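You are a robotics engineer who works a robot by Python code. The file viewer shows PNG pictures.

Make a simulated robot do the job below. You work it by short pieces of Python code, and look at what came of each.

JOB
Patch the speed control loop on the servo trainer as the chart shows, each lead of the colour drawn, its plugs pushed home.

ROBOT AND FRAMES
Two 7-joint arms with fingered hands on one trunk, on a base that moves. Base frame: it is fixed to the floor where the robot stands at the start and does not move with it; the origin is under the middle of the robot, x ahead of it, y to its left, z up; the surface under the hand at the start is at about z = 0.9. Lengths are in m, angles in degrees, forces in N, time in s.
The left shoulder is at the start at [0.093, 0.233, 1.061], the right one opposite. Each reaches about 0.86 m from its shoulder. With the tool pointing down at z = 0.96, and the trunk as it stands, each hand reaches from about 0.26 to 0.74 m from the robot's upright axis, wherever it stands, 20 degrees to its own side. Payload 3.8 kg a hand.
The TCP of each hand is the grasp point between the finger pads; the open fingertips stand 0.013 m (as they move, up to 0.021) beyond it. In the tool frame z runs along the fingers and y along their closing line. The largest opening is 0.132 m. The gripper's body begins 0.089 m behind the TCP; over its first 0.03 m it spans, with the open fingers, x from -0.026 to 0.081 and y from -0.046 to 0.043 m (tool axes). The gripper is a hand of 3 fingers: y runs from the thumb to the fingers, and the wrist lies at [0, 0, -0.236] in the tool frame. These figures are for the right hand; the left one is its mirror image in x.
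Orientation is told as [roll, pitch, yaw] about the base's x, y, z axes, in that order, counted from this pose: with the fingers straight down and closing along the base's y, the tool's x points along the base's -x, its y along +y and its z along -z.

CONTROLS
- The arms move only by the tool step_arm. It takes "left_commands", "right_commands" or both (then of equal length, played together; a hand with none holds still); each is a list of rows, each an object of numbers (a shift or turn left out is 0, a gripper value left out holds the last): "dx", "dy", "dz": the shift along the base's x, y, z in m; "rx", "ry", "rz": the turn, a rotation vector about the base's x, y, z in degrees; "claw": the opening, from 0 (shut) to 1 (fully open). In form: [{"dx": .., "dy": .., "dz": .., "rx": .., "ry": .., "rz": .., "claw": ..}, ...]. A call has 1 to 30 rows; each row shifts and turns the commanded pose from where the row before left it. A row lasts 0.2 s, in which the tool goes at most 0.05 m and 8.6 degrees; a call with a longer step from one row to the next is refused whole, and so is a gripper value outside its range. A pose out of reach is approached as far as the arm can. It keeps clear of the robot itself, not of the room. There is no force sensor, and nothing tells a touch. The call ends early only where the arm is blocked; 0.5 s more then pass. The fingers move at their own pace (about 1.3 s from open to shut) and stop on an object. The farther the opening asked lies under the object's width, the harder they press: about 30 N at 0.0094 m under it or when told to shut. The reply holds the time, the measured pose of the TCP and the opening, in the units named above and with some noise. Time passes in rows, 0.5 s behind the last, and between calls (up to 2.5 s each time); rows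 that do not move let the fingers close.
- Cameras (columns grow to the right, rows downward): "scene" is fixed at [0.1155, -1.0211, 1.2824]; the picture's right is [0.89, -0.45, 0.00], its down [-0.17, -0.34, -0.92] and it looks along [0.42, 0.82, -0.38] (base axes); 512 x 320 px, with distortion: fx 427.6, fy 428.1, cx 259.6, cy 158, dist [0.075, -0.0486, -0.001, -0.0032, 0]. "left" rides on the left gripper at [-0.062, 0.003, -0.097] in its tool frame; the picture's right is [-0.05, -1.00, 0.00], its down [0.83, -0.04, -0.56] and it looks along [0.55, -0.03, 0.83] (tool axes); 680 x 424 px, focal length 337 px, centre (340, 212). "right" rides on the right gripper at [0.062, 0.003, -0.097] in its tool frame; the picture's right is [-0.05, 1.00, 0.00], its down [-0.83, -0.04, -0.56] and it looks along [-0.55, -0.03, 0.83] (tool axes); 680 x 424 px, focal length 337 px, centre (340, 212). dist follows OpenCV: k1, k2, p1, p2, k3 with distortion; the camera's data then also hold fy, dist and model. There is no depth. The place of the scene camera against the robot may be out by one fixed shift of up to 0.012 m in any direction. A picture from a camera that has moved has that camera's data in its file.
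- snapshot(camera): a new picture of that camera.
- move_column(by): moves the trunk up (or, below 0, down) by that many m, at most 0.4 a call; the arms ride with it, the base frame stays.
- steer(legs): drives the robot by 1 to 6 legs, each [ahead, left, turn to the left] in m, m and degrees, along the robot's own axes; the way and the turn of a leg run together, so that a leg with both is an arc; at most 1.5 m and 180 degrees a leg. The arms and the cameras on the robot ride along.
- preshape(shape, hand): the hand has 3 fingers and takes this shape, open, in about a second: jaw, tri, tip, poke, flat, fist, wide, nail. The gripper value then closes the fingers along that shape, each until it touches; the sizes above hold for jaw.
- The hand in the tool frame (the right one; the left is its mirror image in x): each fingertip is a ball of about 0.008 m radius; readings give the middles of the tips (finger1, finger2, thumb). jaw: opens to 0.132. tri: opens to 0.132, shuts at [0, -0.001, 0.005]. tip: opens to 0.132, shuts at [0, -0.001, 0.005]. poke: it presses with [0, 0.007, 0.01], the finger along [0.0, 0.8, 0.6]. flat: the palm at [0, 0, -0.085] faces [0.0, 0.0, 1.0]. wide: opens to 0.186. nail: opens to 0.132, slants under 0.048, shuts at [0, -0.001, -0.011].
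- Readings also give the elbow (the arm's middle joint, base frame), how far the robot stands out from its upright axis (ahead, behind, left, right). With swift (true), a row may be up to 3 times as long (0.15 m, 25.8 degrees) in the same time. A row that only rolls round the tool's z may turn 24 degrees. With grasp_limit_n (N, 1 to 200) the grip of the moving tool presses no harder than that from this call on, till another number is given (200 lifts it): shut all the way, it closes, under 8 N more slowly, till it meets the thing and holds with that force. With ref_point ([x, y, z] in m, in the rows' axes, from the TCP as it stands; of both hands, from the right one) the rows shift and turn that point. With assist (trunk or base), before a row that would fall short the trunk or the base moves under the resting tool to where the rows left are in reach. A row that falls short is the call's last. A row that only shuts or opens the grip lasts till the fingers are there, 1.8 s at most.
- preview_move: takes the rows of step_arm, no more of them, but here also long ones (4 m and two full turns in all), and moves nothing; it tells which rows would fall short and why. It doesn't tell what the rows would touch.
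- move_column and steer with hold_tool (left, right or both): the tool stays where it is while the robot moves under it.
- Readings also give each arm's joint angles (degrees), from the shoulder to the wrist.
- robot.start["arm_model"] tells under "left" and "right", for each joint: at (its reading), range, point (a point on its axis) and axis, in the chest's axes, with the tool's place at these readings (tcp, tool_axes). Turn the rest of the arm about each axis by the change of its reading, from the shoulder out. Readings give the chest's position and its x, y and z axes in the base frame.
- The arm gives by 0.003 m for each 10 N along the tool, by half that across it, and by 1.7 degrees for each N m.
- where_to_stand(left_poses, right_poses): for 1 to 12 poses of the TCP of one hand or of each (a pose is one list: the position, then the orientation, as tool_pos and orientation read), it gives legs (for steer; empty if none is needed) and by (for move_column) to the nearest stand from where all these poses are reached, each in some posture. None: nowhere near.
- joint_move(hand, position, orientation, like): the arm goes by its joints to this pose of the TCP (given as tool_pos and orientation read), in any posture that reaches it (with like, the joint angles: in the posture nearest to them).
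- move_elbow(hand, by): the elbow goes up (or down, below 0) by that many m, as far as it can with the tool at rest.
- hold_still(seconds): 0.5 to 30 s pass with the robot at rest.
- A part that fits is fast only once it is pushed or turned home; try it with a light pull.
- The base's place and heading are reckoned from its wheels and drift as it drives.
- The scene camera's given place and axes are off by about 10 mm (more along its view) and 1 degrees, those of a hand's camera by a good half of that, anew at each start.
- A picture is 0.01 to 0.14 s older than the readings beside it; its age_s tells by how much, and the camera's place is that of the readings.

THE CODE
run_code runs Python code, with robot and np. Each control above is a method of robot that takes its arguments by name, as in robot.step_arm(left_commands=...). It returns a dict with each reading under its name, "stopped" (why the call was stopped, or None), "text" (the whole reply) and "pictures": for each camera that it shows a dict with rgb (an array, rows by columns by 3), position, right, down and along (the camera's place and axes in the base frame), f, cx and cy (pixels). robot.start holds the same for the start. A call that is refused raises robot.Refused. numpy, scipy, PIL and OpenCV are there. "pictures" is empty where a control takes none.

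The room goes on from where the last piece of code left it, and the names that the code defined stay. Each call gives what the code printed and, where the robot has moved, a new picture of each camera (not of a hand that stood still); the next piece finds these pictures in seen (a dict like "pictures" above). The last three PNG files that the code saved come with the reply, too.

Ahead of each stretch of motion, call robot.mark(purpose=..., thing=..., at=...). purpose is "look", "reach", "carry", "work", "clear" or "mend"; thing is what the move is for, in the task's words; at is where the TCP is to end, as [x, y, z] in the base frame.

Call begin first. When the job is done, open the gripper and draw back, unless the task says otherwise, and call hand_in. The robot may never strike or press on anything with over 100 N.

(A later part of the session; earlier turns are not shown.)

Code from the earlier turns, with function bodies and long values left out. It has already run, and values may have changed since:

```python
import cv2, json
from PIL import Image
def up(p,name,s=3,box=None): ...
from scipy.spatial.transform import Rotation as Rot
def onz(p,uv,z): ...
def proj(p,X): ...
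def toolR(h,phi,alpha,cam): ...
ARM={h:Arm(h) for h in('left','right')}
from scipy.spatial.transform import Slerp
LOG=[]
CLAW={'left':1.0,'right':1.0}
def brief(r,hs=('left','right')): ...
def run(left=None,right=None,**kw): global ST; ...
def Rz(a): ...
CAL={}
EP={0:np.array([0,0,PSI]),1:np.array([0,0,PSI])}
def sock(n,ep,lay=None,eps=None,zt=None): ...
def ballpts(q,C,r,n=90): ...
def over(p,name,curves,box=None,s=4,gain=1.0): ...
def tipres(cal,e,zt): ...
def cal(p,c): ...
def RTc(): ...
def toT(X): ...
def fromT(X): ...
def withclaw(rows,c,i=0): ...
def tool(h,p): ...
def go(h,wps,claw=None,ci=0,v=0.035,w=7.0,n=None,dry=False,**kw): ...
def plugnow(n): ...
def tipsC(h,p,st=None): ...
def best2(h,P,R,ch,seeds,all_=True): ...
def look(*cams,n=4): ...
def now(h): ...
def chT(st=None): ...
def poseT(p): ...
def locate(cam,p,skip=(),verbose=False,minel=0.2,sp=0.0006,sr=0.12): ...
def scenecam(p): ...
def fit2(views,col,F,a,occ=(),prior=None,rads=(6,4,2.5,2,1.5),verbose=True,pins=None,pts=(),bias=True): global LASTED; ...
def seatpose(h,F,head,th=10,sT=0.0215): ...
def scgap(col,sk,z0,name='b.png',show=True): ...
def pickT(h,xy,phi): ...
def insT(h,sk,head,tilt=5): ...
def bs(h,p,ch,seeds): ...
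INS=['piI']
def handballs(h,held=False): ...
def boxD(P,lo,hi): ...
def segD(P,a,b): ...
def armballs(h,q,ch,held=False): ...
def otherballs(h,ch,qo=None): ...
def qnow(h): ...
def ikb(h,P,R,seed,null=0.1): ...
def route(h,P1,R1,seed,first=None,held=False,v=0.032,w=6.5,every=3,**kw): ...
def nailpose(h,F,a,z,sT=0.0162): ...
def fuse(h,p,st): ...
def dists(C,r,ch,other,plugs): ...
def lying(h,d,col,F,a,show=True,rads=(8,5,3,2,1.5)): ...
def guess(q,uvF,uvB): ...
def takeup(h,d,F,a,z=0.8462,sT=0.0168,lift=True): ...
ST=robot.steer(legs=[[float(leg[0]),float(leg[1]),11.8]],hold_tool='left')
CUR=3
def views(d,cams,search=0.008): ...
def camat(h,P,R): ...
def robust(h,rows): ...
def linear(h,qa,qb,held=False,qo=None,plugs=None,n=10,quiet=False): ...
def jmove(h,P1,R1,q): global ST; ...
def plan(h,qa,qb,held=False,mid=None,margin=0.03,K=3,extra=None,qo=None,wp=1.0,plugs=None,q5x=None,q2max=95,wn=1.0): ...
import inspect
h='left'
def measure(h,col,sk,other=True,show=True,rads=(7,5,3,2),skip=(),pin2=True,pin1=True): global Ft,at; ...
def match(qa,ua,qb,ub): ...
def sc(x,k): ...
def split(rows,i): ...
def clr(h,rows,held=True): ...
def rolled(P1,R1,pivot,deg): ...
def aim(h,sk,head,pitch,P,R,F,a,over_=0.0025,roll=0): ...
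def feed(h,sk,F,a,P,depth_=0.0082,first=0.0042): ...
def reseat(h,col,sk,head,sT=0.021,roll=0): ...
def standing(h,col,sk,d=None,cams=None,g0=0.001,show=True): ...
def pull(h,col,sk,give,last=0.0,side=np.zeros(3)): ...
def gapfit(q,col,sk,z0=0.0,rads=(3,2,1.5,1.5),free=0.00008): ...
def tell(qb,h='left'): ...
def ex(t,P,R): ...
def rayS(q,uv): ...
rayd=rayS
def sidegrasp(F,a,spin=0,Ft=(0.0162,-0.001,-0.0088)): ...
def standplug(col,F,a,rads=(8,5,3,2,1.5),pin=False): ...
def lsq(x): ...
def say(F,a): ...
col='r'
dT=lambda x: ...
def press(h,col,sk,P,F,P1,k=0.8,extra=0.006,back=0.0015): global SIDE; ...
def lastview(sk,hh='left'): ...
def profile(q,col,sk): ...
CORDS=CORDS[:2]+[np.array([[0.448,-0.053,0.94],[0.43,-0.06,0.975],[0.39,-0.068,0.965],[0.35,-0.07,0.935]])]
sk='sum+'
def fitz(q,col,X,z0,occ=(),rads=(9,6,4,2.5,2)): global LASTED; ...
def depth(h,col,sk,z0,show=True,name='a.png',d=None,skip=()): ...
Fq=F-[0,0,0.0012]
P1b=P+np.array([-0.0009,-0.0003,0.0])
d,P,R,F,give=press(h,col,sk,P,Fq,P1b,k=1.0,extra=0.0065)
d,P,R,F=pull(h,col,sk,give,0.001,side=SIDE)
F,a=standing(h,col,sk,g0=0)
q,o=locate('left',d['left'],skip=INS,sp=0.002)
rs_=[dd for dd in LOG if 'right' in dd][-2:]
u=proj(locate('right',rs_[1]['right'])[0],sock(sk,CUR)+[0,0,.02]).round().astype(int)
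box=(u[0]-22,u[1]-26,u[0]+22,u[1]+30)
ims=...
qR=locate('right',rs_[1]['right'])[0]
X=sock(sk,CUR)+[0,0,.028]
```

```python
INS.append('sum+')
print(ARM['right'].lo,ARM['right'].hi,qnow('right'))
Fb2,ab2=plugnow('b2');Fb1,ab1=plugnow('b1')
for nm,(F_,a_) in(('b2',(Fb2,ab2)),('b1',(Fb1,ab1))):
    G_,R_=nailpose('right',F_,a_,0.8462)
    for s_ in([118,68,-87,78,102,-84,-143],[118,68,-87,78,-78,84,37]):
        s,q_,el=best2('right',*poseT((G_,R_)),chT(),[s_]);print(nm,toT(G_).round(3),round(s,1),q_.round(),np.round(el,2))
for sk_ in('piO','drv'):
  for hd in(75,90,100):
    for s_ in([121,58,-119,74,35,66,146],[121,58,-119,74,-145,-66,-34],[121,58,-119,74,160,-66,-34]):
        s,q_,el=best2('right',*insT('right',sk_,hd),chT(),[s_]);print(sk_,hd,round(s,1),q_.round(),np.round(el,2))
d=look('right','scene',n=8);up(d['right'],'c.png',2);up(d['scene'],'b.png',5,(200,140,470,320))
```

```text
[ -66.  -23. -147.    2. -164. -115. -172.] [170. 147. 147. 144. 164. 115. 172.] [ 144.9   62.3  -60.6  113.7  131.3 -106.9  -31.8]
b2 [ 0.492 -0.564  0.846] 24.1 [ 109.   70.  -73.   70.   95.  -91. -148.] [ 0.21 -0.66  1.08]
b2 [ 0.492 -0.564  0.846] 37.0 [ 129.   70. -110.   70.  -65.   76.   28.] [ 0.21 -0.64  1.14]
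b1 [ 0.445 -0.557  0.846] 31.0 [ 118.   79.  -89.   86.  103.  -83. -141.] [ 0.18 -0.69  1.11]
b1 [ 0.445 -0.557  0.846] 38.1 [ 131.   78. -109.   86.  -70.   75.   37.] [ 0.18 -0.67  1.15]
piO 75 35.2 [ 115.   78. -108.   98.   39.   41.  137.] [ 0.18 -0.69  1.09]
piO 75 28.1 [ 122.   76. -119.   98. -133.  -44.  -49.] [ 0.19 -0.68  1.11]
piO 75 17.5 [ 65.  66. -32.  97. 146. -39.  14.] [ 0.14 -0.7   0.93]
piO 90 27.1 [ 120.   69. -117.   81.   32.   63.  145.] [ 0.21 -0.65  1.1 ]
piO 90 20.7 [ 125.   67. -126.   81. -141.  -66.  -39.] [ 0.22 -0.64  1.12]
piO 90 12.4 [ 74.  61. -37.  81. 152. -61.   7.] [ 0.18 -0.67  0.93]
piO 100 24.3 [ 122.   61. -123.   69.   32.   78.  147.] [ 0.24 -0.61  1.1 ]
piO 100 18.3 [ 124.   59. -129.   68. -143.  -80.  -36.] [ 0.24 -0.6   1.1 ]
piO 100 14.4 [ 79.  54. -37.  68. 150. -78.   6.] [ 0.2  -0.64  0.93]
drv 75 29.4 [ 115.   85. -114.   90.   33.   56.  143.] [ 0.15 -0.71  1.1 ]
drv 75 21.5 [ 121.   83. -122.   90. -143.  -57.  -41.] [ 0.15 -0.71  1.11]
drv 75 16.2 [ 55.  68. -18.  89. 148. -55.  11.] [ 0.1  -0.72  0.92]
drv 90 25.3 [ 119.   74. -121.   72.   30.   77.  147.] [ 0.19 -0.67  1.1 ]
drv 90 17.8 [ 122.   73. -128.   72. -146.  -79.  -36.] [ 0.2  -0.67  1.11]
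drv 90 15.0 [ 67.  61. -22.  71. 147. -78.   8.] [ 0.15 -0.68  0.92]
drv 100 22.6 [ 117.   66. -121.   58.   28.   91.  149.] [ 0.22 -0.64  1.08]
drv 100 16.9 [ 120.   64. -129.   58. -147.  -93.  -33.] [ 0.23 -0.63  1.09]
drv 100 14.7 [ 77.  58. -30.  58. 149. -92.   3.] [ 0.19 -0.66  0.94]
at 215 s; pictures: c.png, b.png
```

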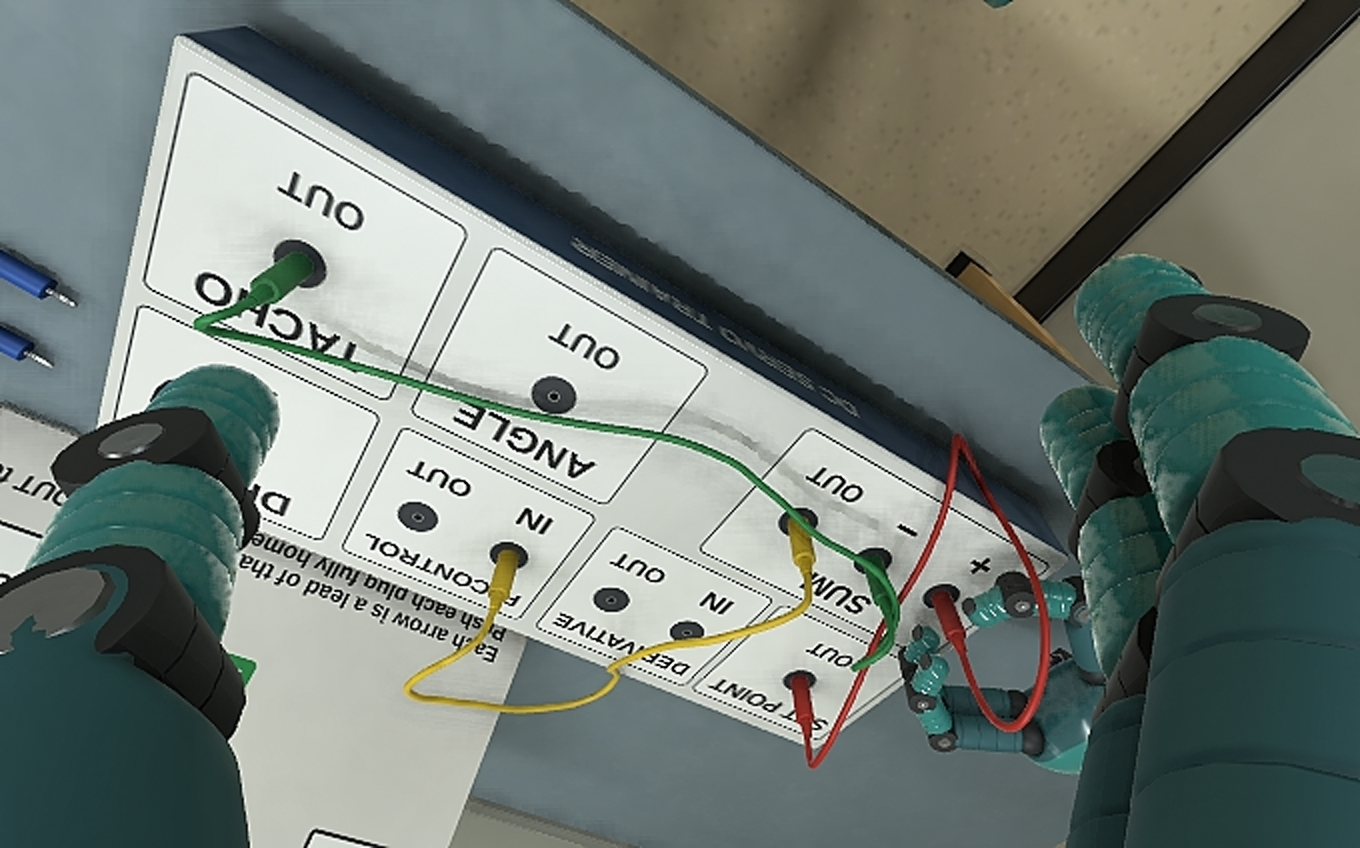

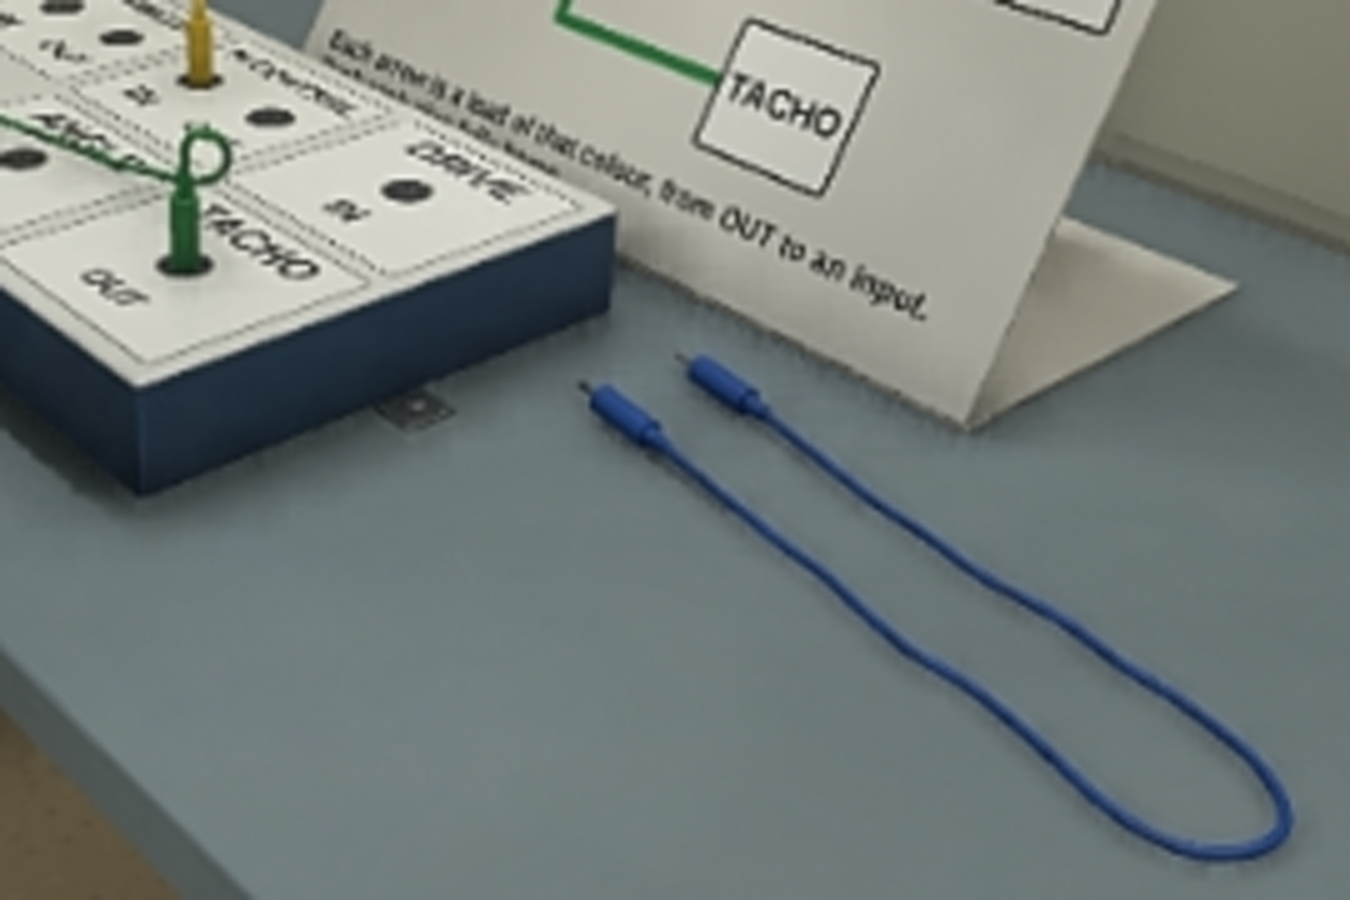

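```python
CORDS=CORDS[:3]+[np.array([[0.336,-0.033,0.94],[0.325,-0.04,0.995],[0.29,-0.045,0.99],[0.26,-0.06,0.92]]),np.array([[0.336,-0.421,0.94],[0.35,-0.425,0.965],[0.37,-0.41,0.94],[0.355,-0.33,0.905]]),np.array([[0.448,-0.269,0.94],[0.47,-0.27,0.975],[0.56,-0.24,0.96]])]
h='right';HhR,RHR=nailpose(h,Fb2,ab2,0.945)
rowsR=route(h,HhR,RHR,[129,70,-110,70,-65,76,28],every=3,K=4,margin=0.05,v=0.04,w=8,mid=[135,75,-95,105,48,0,0],extra=lambda t,P,R:[max(0,0.945+0.1*(1-t)-P[2])/0.01])
robust(h,rowsR)
```

```text
clearance cm {'wall': 73.0, 'table': 11.2, 'trainer': 7.4, 'chart': 6.1, 'trunk': 11.8, 'plugs': 5.0, 'other': 28.7} end [ 134   70 -101   64  -68   91   27] cost 19
1 [ 145   63  -61  114  131 -106  -30] tcp [ 0.21 -0.31  1.09] el [ 0.2  -0.59  1.23] wr [ 0.2  -0.31  1.33] e0.000 m9 [0.74, 0.26, 0.2]
4 [144  70 -63 118 125 -97 -16] tcp [ 0.24 -0.31  1.08] el [ 0.18 -0.63  1.22] wr [ 0.21 -0.34  1.32] e0.000 m18 [0.77, 0.25, 0.21]
7 [141  76 -64 122 117 -87   0] tcp [ 0.27 -0.31  1.08] el [ 0.16 -0.66  1.2 ] wr [ 0.21 -0.38  1.3 ] e0.000 m22 [0.8, 0.25, 0.21]
10 [138  83 -66 126 107 -76  18] tcp [ 0.32 -0.32  1.08] el [ 0.14 -0.69  1.19] wr [ 0.22 -0.41  1.27] e0.000 m18 [0.83, 0.25, 0.2]
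13 [132  90 -67 130  91 -62  37] tcp [ 0.37 -0.34  1.08] el [ 0.12 -0.71  1.17] wr [ 0.22 -0.44  1.23] e0.000 m14 [0.87, 0.24, 0.2]
16 [117  96 -69 130  67 -32  51] tcp [ 0.43 -0.35  1.07] el [ 0.09 -0.74  1.14] wr [ 0.26 -0.49  1.16] e0.000 m14 [0.91, 0.22, 0.22]
19 [105  98 -74 118  49   3  42] tcp [ 0.47 -0.38  1.06] el [ 0.09 -0.74  1.11] wr [ 0.31 -0.55  1.08] e0.000 m25 [0.98, 0.19, 0.29]
22 [105  97 -80 107  33  25  35] tcp [ 0.48 -0.41  1.06] el [ 0.09 -0.74  1.11] wr [ 0.35 -0.61  1.06] e0.000 m37 [1.02, 0.18, 0.32]
25 [108  95 -82  95  16  42  30] tcp [ 0.48 -0.43  1.06] el [ 0.1  -0.74  1.11] wr [ 0.38 -0.65  1.07] e0.000 m49 [1.01, 0.19, 0.32]
28 [114  93 -84  84  -4  56  29] tcp [ 0.48 -0.46  1.05] el [ 0.11 -0.73  1.12] wr [ 0.41 -0.67  1.11] e0.000 m54 [1.01, 0.21, 0.32]
31 [121  88 -88  75 -26  69  30] tcp [ 0.48 -0.49  1.01] el [ 0.14 -0.71  1.13] wr [ 0.43 -0.67  1.15] e0.000 m46 [1.0, 0.22, 0.32]
34 [127  81 -93  70 -45  79  29] tcp [ 0.48 -0.52  0.96] el [ 0.17 -0.69  1.14] wr [ 0.46 -0.64  1.17] e0.000 m36 [0.99, 0.22, 0.31]
37 [133  73 -99  66 -62  88  28] tcp [ 0.49 -0.55  0.94] el [ 0.19 -0.65  1.16] wr [ 0.48 -0.59  1.18] e0.000 m27 [0.97, 0.22, 0.3]
39 [ 135   70 -102   64  -68   91   27] tcp [ 0.49 -0.56  0.95] el [ 0.2  -0.64  1.17] wr [ 0.49 -0.56  1.18] e0.000 m24 [0.96, 0.23, 0.29]
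39 rows; every row is in reach
   variant ends [ 135   70 -102   64  -67   91   27] elbow [ 0.2  -0.64  1.17]
   variant ends [ 134   70 -101   64  -68   91   27] elbow [ 0.2  -0.64  1.16]
   variant ends [131  71 -94  64 -72  94  28] elbow [ 0.2  -0.64  1.15]
   variant ends [ 139   70 -110   64  -63   88   26] elbow [ 0.2  -0.63  1.18]
at 215 s; pictures: scene
```

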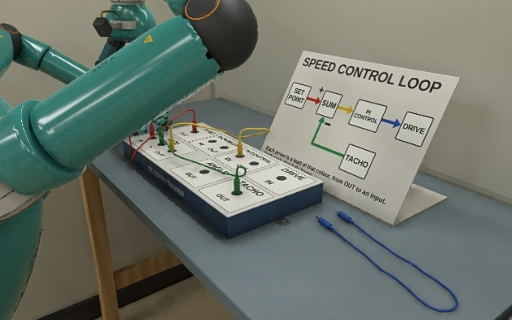

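```python
P,R=now('left');RL=toolR('left',-76+np.degrees(EP[CUR][2]),90-2,1);PL=fromT([0.345,-0.05,1.085]);sl=Slerp([0,1],Rot.from_matrix([R,RL]))
wps=[(P-R[:,2]*0.055,R),(fromT([0.335,0.035,1.02]),sl(0.4).as_matrix()),(fromT([0.338,0.015,1.07]),sl(0.7).as_matrix()),(PL,RL)]
rowsL=go('left',wps,v=0.02,w=5,dry=True);clr('left',rowsL,False);print(robot.preview_move(left_commands=rowsL)['text'][:60])
```

```text
[ 121   97 -117  107   17   57  146] [ 0.34 -0.04  0.93] el [0.09 0.3  1.12] {'wall': 11.1, 'table': 5.6, 'trainer': 0.7, 'chart': 26.4, 'trunk': 24.5, 'plugs': 0.0, 'other': 28.2}
[ 121   98 -117  106   16   59  146] [ 0.33 -0.02  0.93] el [0.09 0.31 1.12] {'wall': 10.8, 'table': 5.9, 'trainer': 0.9, 'chart': 27.5, 'trunk': 25.0, 'plugs': 0.7, 'other': 29.1}
[ 121   99 -118  104   15   62  147] [ 0.33 -0.01  0.93] el [0.08 0.31 1.12] {'wall': 10.6, 'table': 6.2, 'trainer': 1.3, 'chart': 28.9, 'trunk': 25.7, 'plugs': 2.1, 'other': 30.2}
[ 122  101 -117  103   14   64  149] [0.33 0.01 0.94] el [0.07 0.31 1.12] {'wall': 10.3, 'table': 7.0, 'trainer': 2.4, 'chart': 30.3, 'trunk': 26.2, 'plugs': 3.4, 'other': 30.9}
[ 123  103 -117  103   13   65  151] [0.33 0.02 0.96] el [0.06 0.32 1.13] {'wall': 10.0, 'table': 8.5, 'trainer': 4.0, 'chart': 31.4, 'trunk': 26.3, 'plugs': 4.2, 'other': 30.9}
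[ 125  105 -116  104   13   65  154] [0.33 0.02 0.97] el [0.05 0.32 1.13] {'wall': 9.7, 'table': 10.3, 'trainer': 5.9, 'chart': 32.2, 'trunk': 26.2, 'plugs': 4.9, 'other': 30.6}
[ 126  107 -115  104   12   65  157] [0.33 0.03 0.99] el [0.04 0.32 1.13] {'wall': 9.4, 'table': 12.0, 'trainer': 7.7, 'chart': 33.0, 'trunk': 26.2, 'plugs': 5.8, 'other': 30.4}
[ 128  109 -114  105   12   65  161] [0.33 0.03 1.01] el [0.03 0.32 1.13] {'wall': 9.2, 'table': 13.8, 'trainer': 9.5, 'chart': 33.8, 'trunk': 26.2, 'plugs': 6.7, 'other': 30.3}
[ 129  110 -113  106   12   64  164] [0.33 0.03 1.03] el [0.02 0.32 1.13] {'wall': 9.1, 'table': 15.6, 'trainer': 11.2, 'chart': 34.3, 'trunk': 26.1, 'plugs': 7.1, 'other': 29.9}
[ 131  112 -111  107   12   62  167] [0.34 0.03 1.04] el [0.02 0.33 1.13] {'wall': 9.0, 'table': 17.2, 'trainer': 12.7, 'chart': 34.3, 'trunk': 25.7, 'plugs': 7.4, 'other': 29.1}
[ 132  112 -110  109   12   59  169] [0.34 0.02 1.06] el [0.01 0.33 1.13] {'wall': 8.9, 'table': 18.6, 'trainer': 14.1, 'chart': 34.1, 'trunk': 25.3, 'plugs': 7.8, 'other': 28.1}
[ 133  112 -109  111   13   56  170] [0.34 0.   1.07] el [0.01 0.33 1.13] {'wall': 8.9, 'table': 19.4, 'trainer': 15.0, 'chart': 33.5, 'trunk': 24.7, 'plugs': 7.8, 'other': 26.8}
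[ 134  112 -108  114   14   51  170] [ 0.34 -0.01  1.08] el [0.01 0.32 1.13] {'wall': 9.0, 'table': 19.7, 'trainer': 15.5, 'chart': 32.5, 'trunk': 23.9, 'plugs': 7.3, 'other': 25.2}
[ 134  111 -108  116   16   47  170] [ 0.34 -0.03  1.08] el [0.02 0.32 1.13] {'wall': 9.1, 'table': 19.9, 'trainer': 15.7, 'chart': 31.4, 'trunk': 23.2, 'plugs': 7.0, 'other': 23.6}
[ 135  110 -108  118   18   44  169] [ 0.34 -0.04  1.08] el [0.02 0.32 1.13] {'wall': 9.3, 'table': 20.0, 'trainer': 15.9, 'chart': 30.6, 'trunk': 22.7, 'plugs': 7.0, 'other': 22.4}
[ 135  110 -108  119   19   42  168] [ 0.34 -0.05  1.09] el [0.03 0.32 1.14] {'wall': 9.4, 'table': 20.1, 'trainer': 16.0, 'chart': 30.1, 'trunk': 22.4, 'plugs': 7.1, 'other': 21.6}
every row is in reach
left fingertips at the last pose, as n
at 215 s; pictures: scene
```

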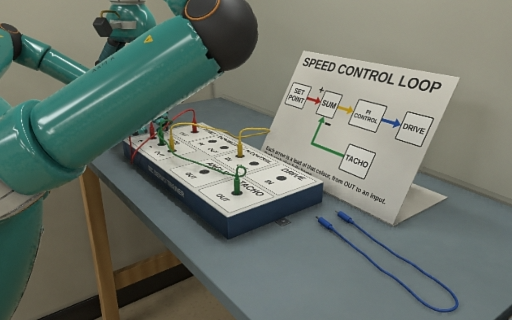

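```python
for sg in(1,-1):
    RL2=RL@Rot.from_euler('z',sg*22,degrees=True).as_matrix();q_=ikb('left',PL,RL2,[135,110,-108,119,19,42,150],0)
    if q_[6]<155: break
print(sg,q_.round());sl=Slerp([0,1],Rot.from_matrix([R,RL2]))
wps=[(P-R[:,2]*0.055,R),(fromT([0.335,0.035,1.02]),sl(0.5).as_matrix()),(fromT([0.338,0.015,1.07]),sl(0.8).as_matrix()),(PL,RL2)]
rowsL=withclaw(go('left',wps,v=0.018,w=5,dry=True),1.0,8);clr('left',rowsL[::1],False)
ST=robot.preshape(shape='nail',hand='right');CLAW['right']=1.0;brief(ST,['right'])
```

```text
1 [ 135.  109. -108.  119.   19.   42.  146.]
[ 121   97 -117  108   17   57  146] [ 0.34 -0.04  0.93] el [0.09 0.3  1.12] {'wall': 11.1, 'table': 5.6, 'trainer': 0.7, 'chart': 26.4, 'trunk': 24.4, 'plugs': -0.0, 'other': 28.2}
[ 121   98 -117  106   16   59  146] [ 0.34 -0.02  0.93] el [0.09 0.31 1.12] {'wall': 10.9, 'table': 5.8, 'trainer': 0.9, 'chart': 27.4, 'trunk': 24.9, 'plugs': 0.6, 'other': 29.1}
[ 121   99 -118  105   15   61  147] [ 0.33 -0.01  0.93] el [0.08 0.31 1.12] {'wall': 10.6, 'table': 6.1, 'trainer': 1.2, 'chart': 28.8, 'trunk': 25.6, 'plugs': 1.9, 'other': 30.1}
[ 122  101 -118  103   14   64  149] [0.33 0.01 0.94] el [0.07 0.31 1.12] {'wall': 10.3, 'table': 6.7, 'trainer': 2.0, 'chart': 30.1, 'trunk': 26.2, 'plugs': 3.2, 'other': 30.9}
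[ 123  103 -117  104   13   64  149] [0.33 0.01 0.95] el [0.06 0.32 1.12] {'wall': 10.0, 'table': 8.1, 'trainer': 3.6, 'chart': 31.1, 'trunk': 26.3, 'plugs': 4.0, 'other': 31.0}
[ 124  105 -116  104   13   64  149] [0.33 0.02 0.97] el [0.05 0.32 1.13] {'wall': 9.7, 'table': 9.8, 'trainer': 5.4, 'chart': 31.9, 'trunk': 26.3, 'plugs': 4.7, 'other': 30.7}
[ 125  107 -115  105   13   64  150] [0.33 0.02 0.98] el [0.04 0.32 1.13] {'wall': 9.4, 'table': 11.5, 'trainer': 7.2, 'chart': 32.7, 'trunk': 26.2, 'plugs': 5.3, 'other': 30.5}
[ 127  109 -114  106   12   64  151] [0.33 0.03 1.  ] el [0.03 0.32 1.13] {'wall': 9.2, 'table': 13.1, 'trainer': 9.0, 'chart': 33.5, 'trunk': 26.3, 'plugs': 6.3, 'other': 30.4}
[ 128  111 -113  106   12   63  152] [0.33 0.03 1.02] el [0.02 0.32 1.13] {'wall': 9.0, 'table': 14.6, 'trainer': 10.7, 'chart': 34.1, 'trunk': 26.2, 'plugs': 6.8, 'other': 30.2}
[ 129  112 -111  108   12   61  152] [0.34 0.03 1.03] el [0.01 0.33 1.13] {'wall': 8.9, 'table': 16.0, 'trainer': 12.1, 'chart': 34.4, 'trunk': 26.0, 'plugs': 7.1, 'other': 29.7}
[ 130  113 -110  109   12   59  153] [0.34 0.02 1.05] el [0.01 0.33 1.13] {'wall': 8.8, 'table': 17.4, 'trainer': 13.1, 'chart': 34.3, 'trunk': 25.6, 'plugs': 7.3, 'other': 28.9}
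[ 132  113 -109  111   13   57  152] [0.34 0.01 1.06] el [0.01 0.33 1.13] {'wall': 8.8, 'table': 18.5, 'trainer': 14.0, 'chart': 34.1, 'trunk': 25.2, 'plugs': 7.5, 'other': 28.1}
[ 133  113 -108  113   14   53  152] [0.34 0.   1.07] el [0.01 0.33 1.13] {'wall': 8.9, 'table': 19.2, 'trainer': 14.4, 'chart': 33.4, 'trunk': 24.6, 'plugs': 7.3, 'other': 26.8}
[ 133  112 -108  115   15   50  150] [ 0.34 -0.01  1.08] el [0.01 0.33 1.13] {'wall': 9.0, 'table': 19.6, 'trainer': 14.6, 'chart': 32.4, 'trunk': 23.9, 'plugs': 6.9, 'other': 25.3}
[ 134  111 -108  117   16   46  149] [ 0.34 -0.03  1.08] el [0.02 0.32 1.13] {'wall': 9.1, 'table': 19.8, 'trainer': 14.9, 'chart': 31.5, 'trunk': 23.3, 'plugs': 6.5, 'other': 23.8}
[ 134  110 -107  118   18   44  147] [ 0.34 -0.04  1.08] el [0.02 0.32 1.13] {'wall': 9.2, 'table': 20.0, 'trainer': 15.0, 'chart': 30.8, 'trunk': 22.9, 'plugs': 6.1, 'other': 22.7}
[ 134  110 -107  119   19   42  146] [ 0.34 -0.05  1.09] el [0.03 0.32 1.14] {'wall': 9.4, 'table': 20.1, 'trainer': 15.2, 'chart': 30.3, 'trunk': 22.6, 'plugs': 6.0, 'other': 22.1}
t 216.2 stopped None chest [-0.045, -0.2359, 1.0455] base [-0.0899, -0.2417, 9.1]
right [0.2545, -0.2798, 1.0943] [-0.1, -0.2, 45.2] w 0.1317 tips [[0.0126, 0.0746, 0.0053], [-0.0122, 0.0736, 0.0053], [0.0002, -0.0743, 0.004]] q [144.9, 62.3, -60.6, 113.7, 131.3, -106.9, -31.8] elbow [0.2956, -0.5563, 1.2274]
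at 216 s; pictures: scene
```

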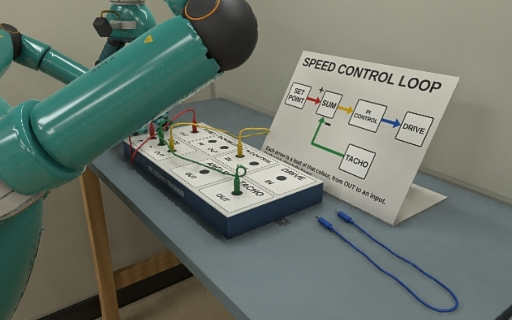

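```python
h='right';col='b'
robot.mark(purpose='reach',thing='blue lead, first plug',at=HhR.tolist())
rA,rB=split(withclaw(rowsR,0.16,4),26)
run(left=rowsL,right=rA,grasp_limit_n=200)
print(qnow('right'))
if qnow('right')[5]>20:
    run(right=rB)
    d=look('right','left');up(d['left'],'c.png',2);up(d['right'],'b.png',2)
    F,a=lying(h,d,'b',Fb2,ab2,rads=(14,8,5,3,2,1.5))
```

```text
t 222.2 stopped None chest [-0.046, -0.2347, 1.047] base [-0.09, -0.2417, 9.1]
left [0.3495, 0.0021, 1.0839] [84.4, -68.5, -151.6] w 0.1316 tips [[-0.0118, 0.0741, 0.0046], [0.0126, 0.074, 0.0054], [0.0001, -0.0746, 0.0042]] q [128.0, 109.6, -101.0, 119.2, 19.0, 42.3, 146.7] elbow [-0.0234, 0.3171, 1.1356]
right [0.5448, -0.3723, 1.0551] [67.3, -61.1, 10.4] w 0.0204 tips [[0.0114, 0.0187, -0.011], [-0.0123, 0.0189, -0.0114], [0.0004, -0.0197, -0.0126]] q [110.3, 93.4, -82.0, 87.0, 2.4, 52.5, 29.4] elbow [0.2308, -0.714, 1.1135]
[110.3  93.4 -82.   87.    2.4  52.5  29.4]
t 225.3 stopped None chest [-0.046, -0.2347, 1.0478] base [-0.0899, -0.2417, 9.1]
right [0.5793, -0.4816, 0.9448] [0.3, -0.1, 92.0] w 0.0204 tips [[0.0114, 0.0187, -0.011], [-0.0123, 0.0189, -0.0114], [0.0004, -0.0197, -0.0126]] q [132.9, 70.2, -99.2, 64.0, -68.7, 91.5, 27.2] elbow [0.3048, -0.6035, 1.1641]
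plug F [ 0.5793 -0.466   0.8572] az 91.7 n 48 in tool [-15.3  -0.   87.8] [-1.    -0.005  0.003]
at 225 s; pictures: scene, right, left, c.png, b.png, a.png
```

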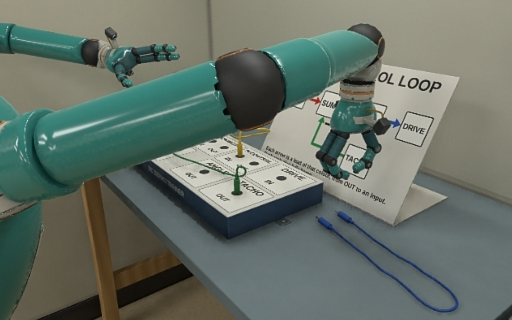

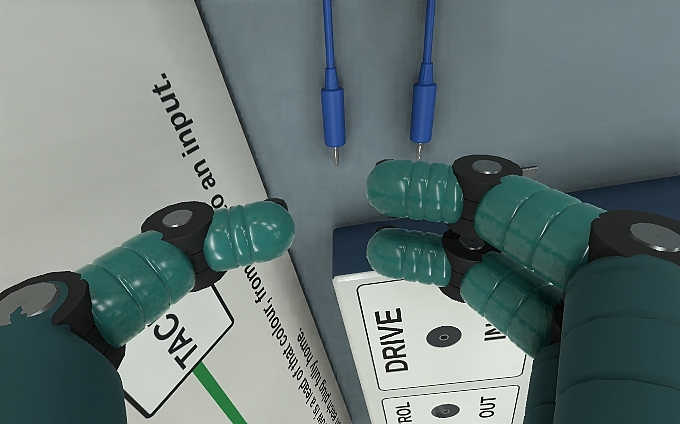

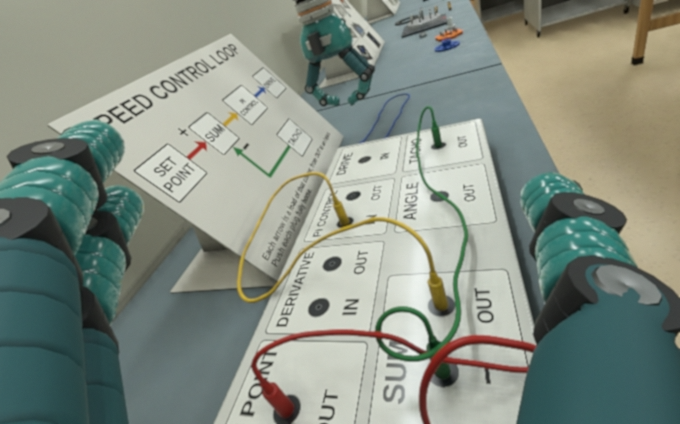

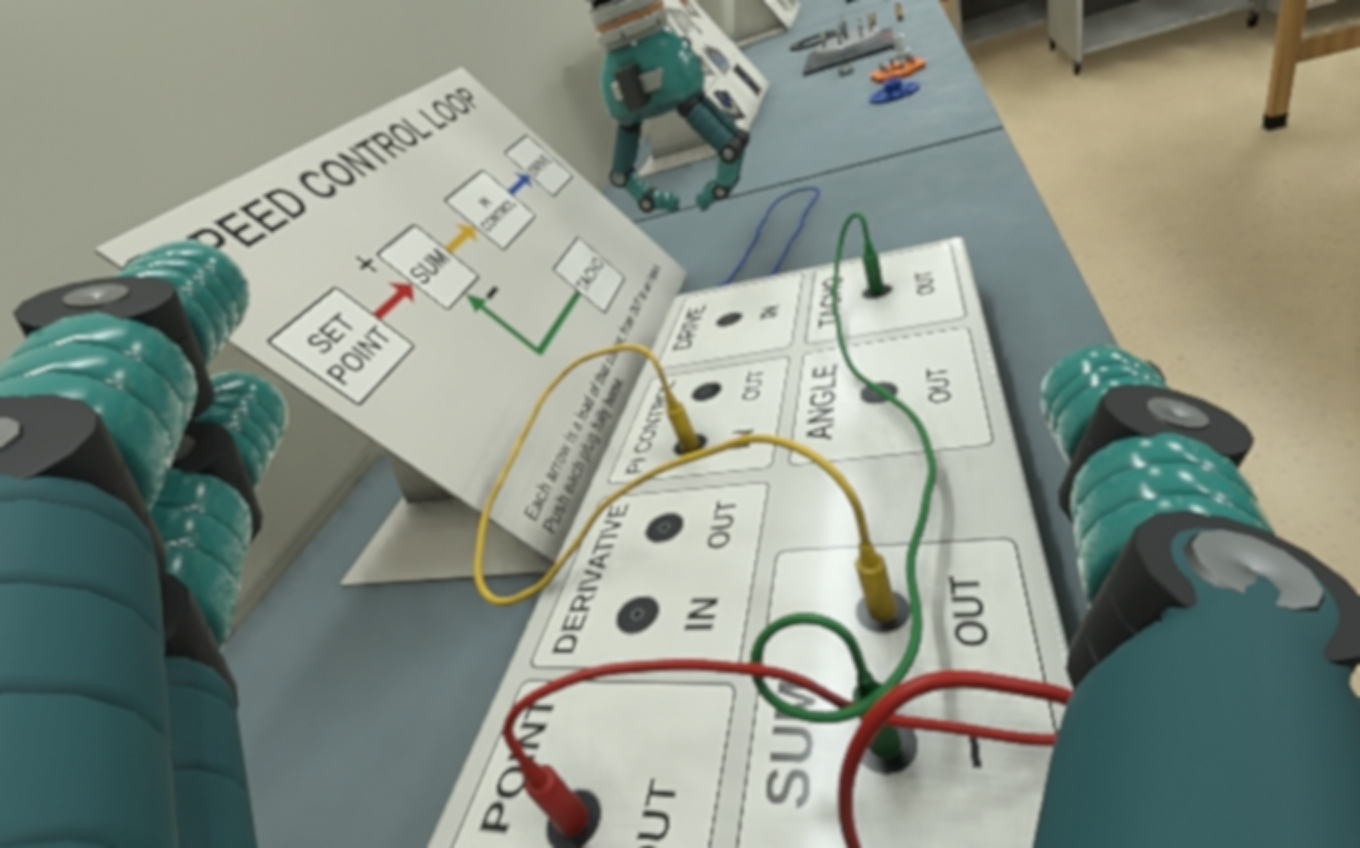

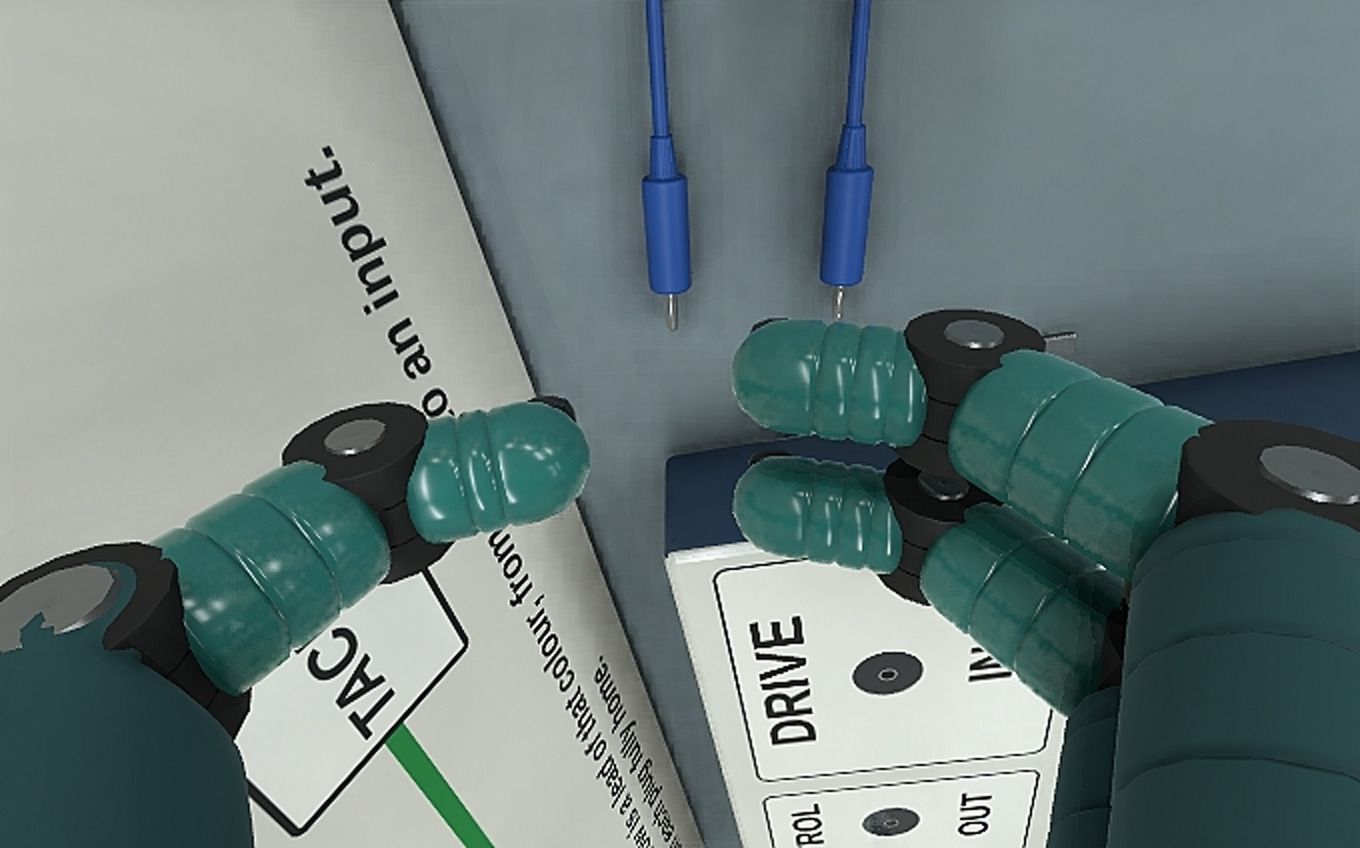

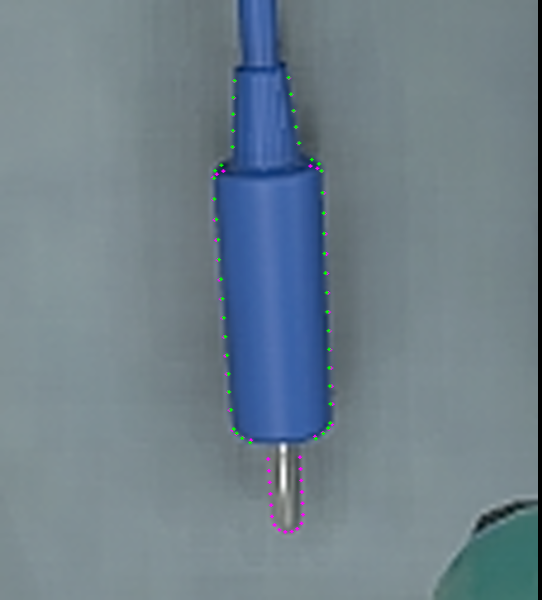

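```python
q=cal(d['right'],'right');qL=locate('left',d['left'],verbose=True)[0];qS=scenecam(look('scene')['scene'])
E=[toT(onz(q,uv,0.851)) for uv in((196,2),(233,110),(265,195),(320,347),(350,422))];print(np.round(E,3))
def tri(qa,ua,qb,ub):
    r,s=rayd(qa,ua),rayd(qb,ub);x=np.linalg.lstsq(np.c_[r,-s],qb['position']-qa['position'],rcond=None)[0];A_=qa['position']+r*x[0];B_=qb['position']+s*x[1];return toT((A_+B_)/2),np.linalg.norm(A_-B_)
print('chart top right',tri(qL,(231,33.5),qS,(459,77.5)),'bottom right',tri(qL,(343,136),qS,(394,225)))
print('TACHO box corner',tri(q,(234,323),qS,(364.5,179)),tri(q,(148,417),qS,(375.5,153)))
P,R=tool(h,d['right'])
for nm,uv,xx in(('roller',(177,219),0.009),('knuckle',(25,295),0.012)):
    r=R.T@rayd(q,uv);o=R.T@(q['position']-P);print(nm,((o+r*(xx-o[0])/r[0])*1000).round(1))
```

```text
left ['sumO', 'dI', 'dO', 'ang'] nudge [-0.3 -0.2  0.1] [ 0.02 -0.11  0.01] rms px 0.04
[[ 0.545 -0.624  0.851]
 [ 0.546 -0.573  0.851]
 [ 0.545 -0.518  0.851]
 [ 0.545 -0.355  0.851]
 [ 0.541 -0.212  0.851]]
chart top right (array([ 0.6935, -0.6317,  1.1145]), np.float64(0.0008103155470709808)) bottom right (array([ 0.5467, -0.6373,  0.8555]), np.float64(0.0007045438442671717))
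TACHO box corner (array([ 0.5319, -0.5515,  0.9465]), np.float64(0.04946681213792392)) (array([ 0.4655, -0.6362,  1.0329]), np.float64(0.022227681313283475))
roller [  9.  -38.3 -19.2]
knuckle [ 12.  -54.8 -47. ]
at 225 s; pictures: none, as the robot has not moved
```

```python
G,RG=nailpose(h,F,a,0.8595)
go(h,[(G+[0,0,.025],RG),(G,RG)],v=0.013)
d=look(h,'left');F,a=lying(h,d,'b',F,a,rads=(5,3,2,1.5));up(d['left'],'c.png',6,(290,60,420,170))
```

```text
t 227.4 stopped None chest [-0.046, -0.2347, 1.0478] base [-0.0899, -0.2417, 9.1]
right [0.5796, -0.4827, 0.8589] [0.0, 0.1, 91.3] w 0.0204 tips [[0.0114, 0.0187, -0.011], [-0.0123, 0.0189, -0.0114], [0.0004, -0.0197, -0.0126]] q [124.7, 71.1, -99.7, 70.1, -71.0, 81.3, 30.3] elbow [0.3106, -0.612, 1.1308]
  off target mm [ 0.8 -1.2 -0.1] deg [-0.14 -0.03 -0.31]
plug F [ 0.5802 -0.4685  0.8572] az 91.5 n 46 in tool [-14.9  -1.    2.2] [-1.     0.002 -0.002]
at 227 s; pictures: scene, right, a.png, c.png
```

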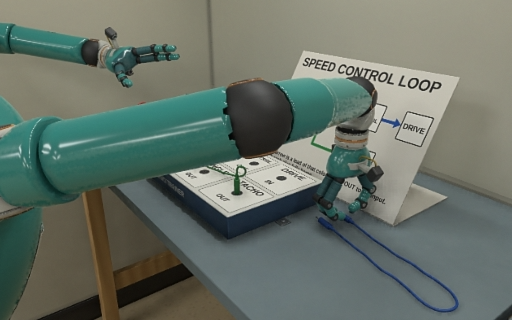

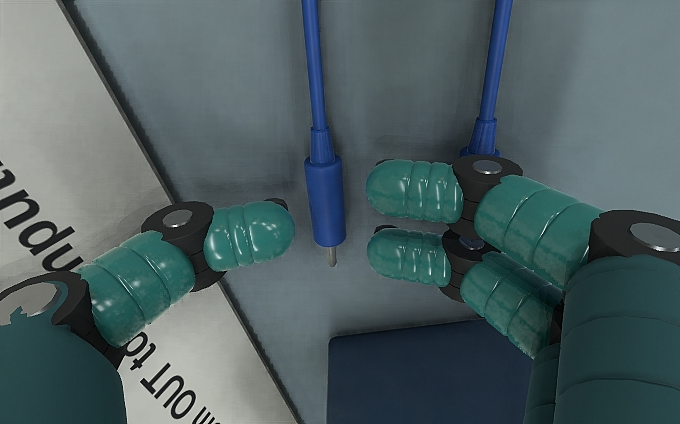

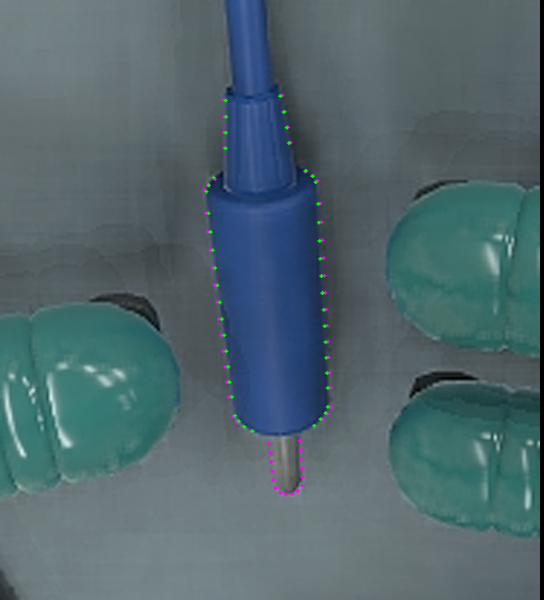

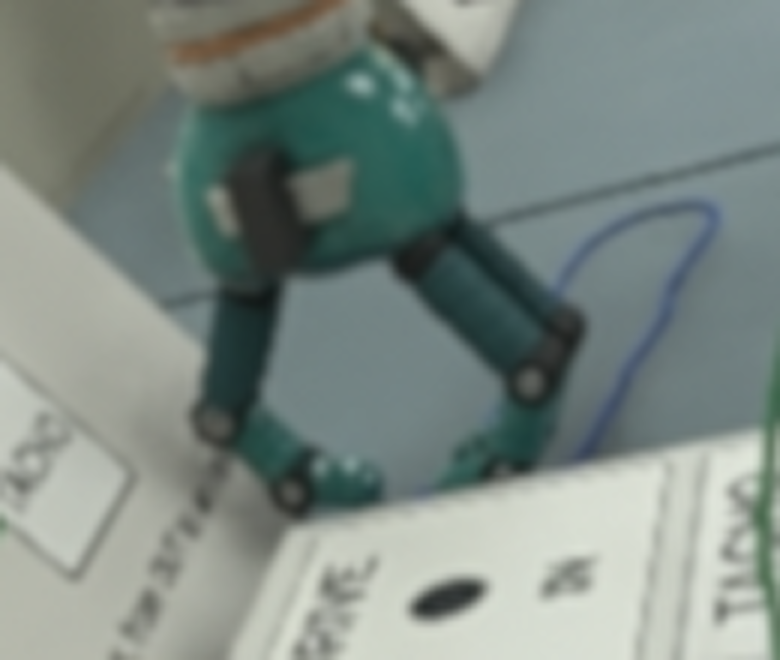

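```python
dh=[dd for dd in LOG if 'right' in dd][-2];q1,q2=cal(dh['right'],'right'),cal(d['right'],'right');P,R=tool(h,d[h])
q1n=locate('right',dh['right'],skip=INS,verbose=True)[0]
for nm,vs in(('hover',[q1]),('now',[q2]),('both',[q1,q2]),('both nudged',[q1n,q2])):
    Fx,ax=fit2(vs,'b',F,a,(),prior=lambda F,a:[a[2]/0.001],rads=(6,4,2,1.5,1.5),pins=[True]*len(vs),verbose=False);print(nm,Fx.round(4),'in tool',(R.T@(Fx-P)*1000).round(1))
print(CAL['right'],CAL['left']);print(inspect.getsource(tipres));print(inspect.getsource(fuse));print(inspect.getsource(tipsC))
over(q2,'a.png',[(proj(q2,np.vstack([ballpts(q2,C,0.008) for C in tipsC(h,d[h],d['st'])])),(255,0,255))],(190,130,480,300),4,1.2)
```

```text
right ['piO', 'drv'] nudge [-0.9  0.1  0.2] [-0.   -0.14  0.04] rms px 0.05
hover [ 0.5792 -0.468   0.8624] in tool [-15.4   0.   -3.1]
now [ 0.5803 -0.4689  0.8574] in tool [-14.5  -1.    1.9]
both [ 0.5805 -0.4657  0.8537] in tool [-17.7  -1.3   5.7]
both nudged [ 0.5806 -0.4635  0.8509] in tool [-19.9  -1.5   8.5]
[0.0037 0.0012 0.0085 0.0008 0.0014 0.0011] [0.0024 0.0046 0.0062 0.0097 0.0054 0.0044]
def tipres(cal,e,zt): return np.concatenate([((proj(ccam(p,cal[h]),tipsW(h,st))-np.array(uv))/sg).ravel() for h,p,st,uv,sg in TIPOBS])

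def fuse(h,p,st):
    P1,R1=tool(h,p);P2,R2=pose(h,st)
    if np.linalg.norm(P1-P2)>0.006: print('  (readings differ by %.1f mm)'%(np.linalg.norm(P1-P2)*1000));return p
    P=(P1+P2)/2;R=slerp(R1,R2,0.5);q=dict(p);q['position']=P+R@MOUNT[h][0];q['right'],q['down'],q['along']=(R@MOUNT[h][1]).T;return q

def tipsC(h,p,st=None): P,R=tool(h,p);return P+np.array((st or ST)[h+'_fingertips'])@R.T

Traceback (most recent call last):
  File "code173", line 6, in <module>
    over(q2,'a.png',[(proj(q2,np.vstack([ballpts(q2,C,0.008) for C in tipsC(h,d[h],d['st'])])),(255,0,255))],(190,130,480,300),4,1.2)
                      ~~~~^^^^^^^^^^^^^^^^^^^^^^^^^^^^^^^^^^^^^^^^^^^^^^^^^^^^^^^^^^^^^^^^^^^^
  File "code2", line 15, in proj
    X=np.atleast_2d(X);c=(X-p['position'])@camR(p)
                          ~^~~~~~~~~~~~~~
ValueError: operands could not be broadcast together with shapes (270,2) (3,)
at 227 s; pictures: none, as the robot has not moved
```

```python
over(q2,'a.png',[(np.vstack([ballpts(q2,C,0.008) for C in tipsC(h,d[h],d['st'])]),(255,0,255))],(190,130,480,300),4,1.2)
dl=LOG[[i for i,dd in enumerate(LOG) if 'left' in dd and abs(tool('left',dd['left'])[0][2]-0.858)<0.003][-1]];ql=cal(dl['left'],'left')
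over(ql,'b.png',[(np.vstack([ballpts(ql,C,0.008) for C in tipsC('left',dl['left'],dl['st'])]),(255,0,255))],(190,130,480,300),4,1.2);print()
```

```text
at 227 s; pictures: a.png, b.png
```

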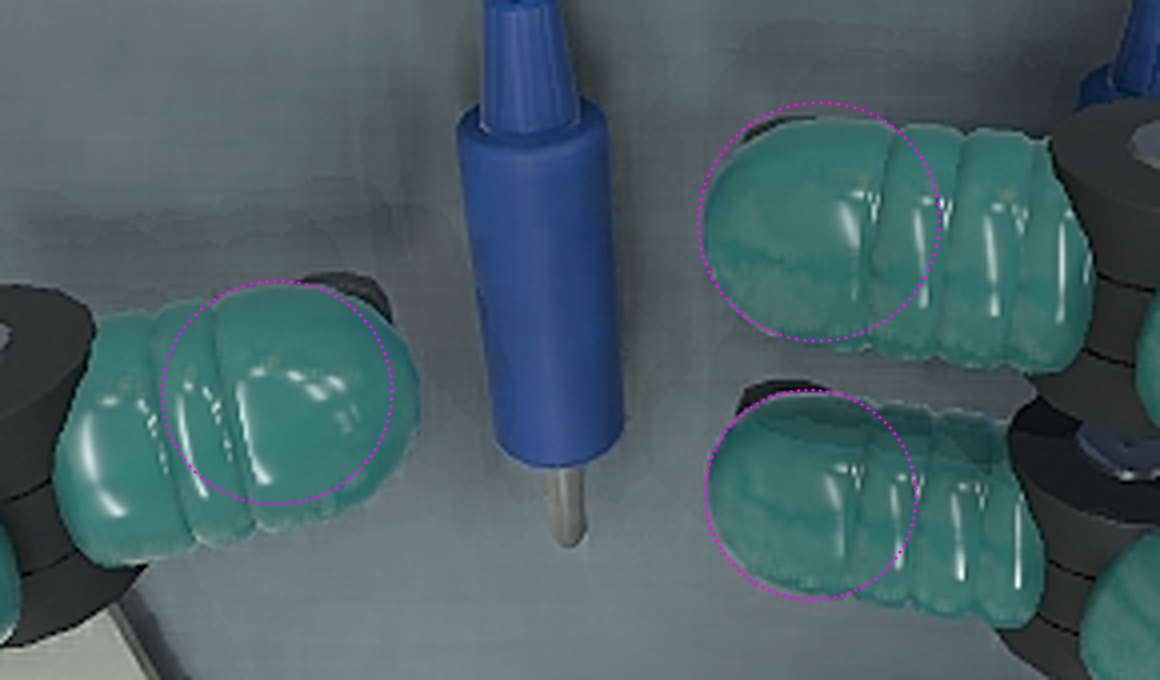

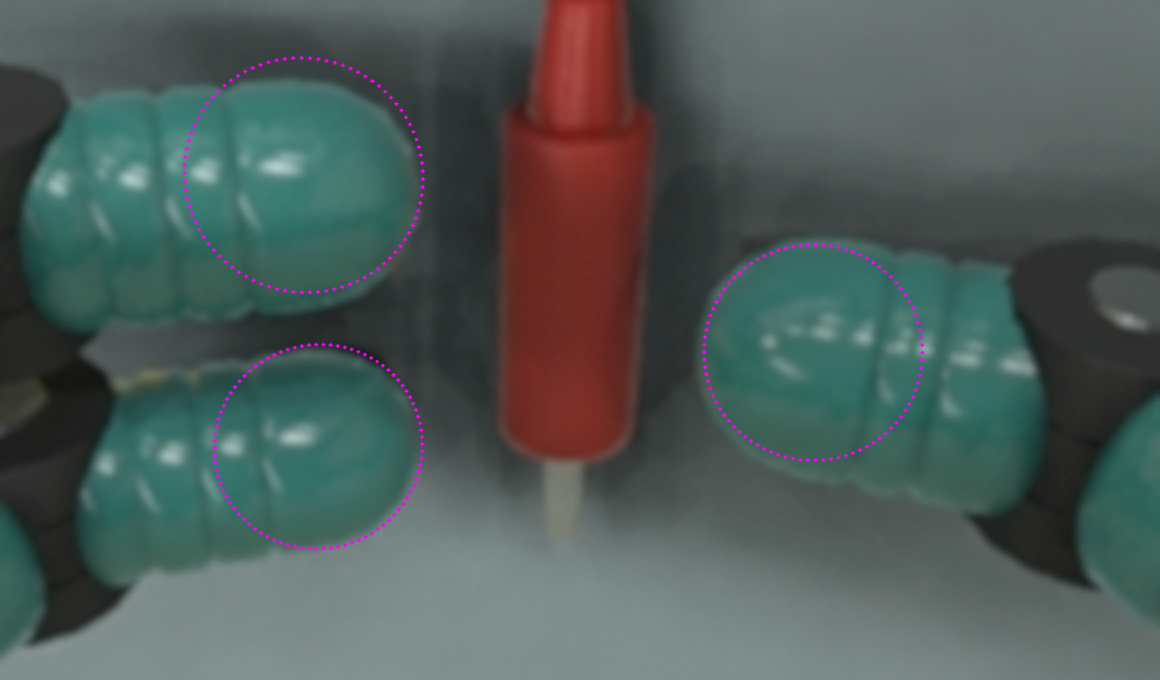

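```python
d1=takeup(h,d,F,a,sT=0.0162)
```

```text
t 228.3 stopped None chest [-0.046, -0.2347, 1.0477] base [-0.0899, -0.2417, 9.1]
right [0.5793, -0.4846, 0.8469] [0.1, 0.1, 91.5] w 0.0205 tips [[0.0114, 0.0187, -0.011], [-0.0123, 0.0189, -0.0114], [0.0004, -0.0197, -0.0126]] q [123.3, 70.9, -99.7, 70.0, -71.3, 80.1, 30.2] elbow [0.316, -0.6154, 1.124]
t 229.4 stopped None chest [-0.046, -0.2347, 1.0477] base [-0.0899, -0.2417, 9.1]
right [0.5797, -0.4846, 0.8468] [-0.1, 0.1, 91.4] w 0.0094 tips [[0.0115, 0.0116, -0.0106], [-0.0117, 0.0121, -0.0114], [-0.0002, -0.0139, -0.0115]] q [123.3, 71.0, -99.7, 70.2, -71.4, 79.9, 30.3] elbow [0.3101, -0.6171, 1.1257]
at 229 s; pictures: scene, right, b.png
```

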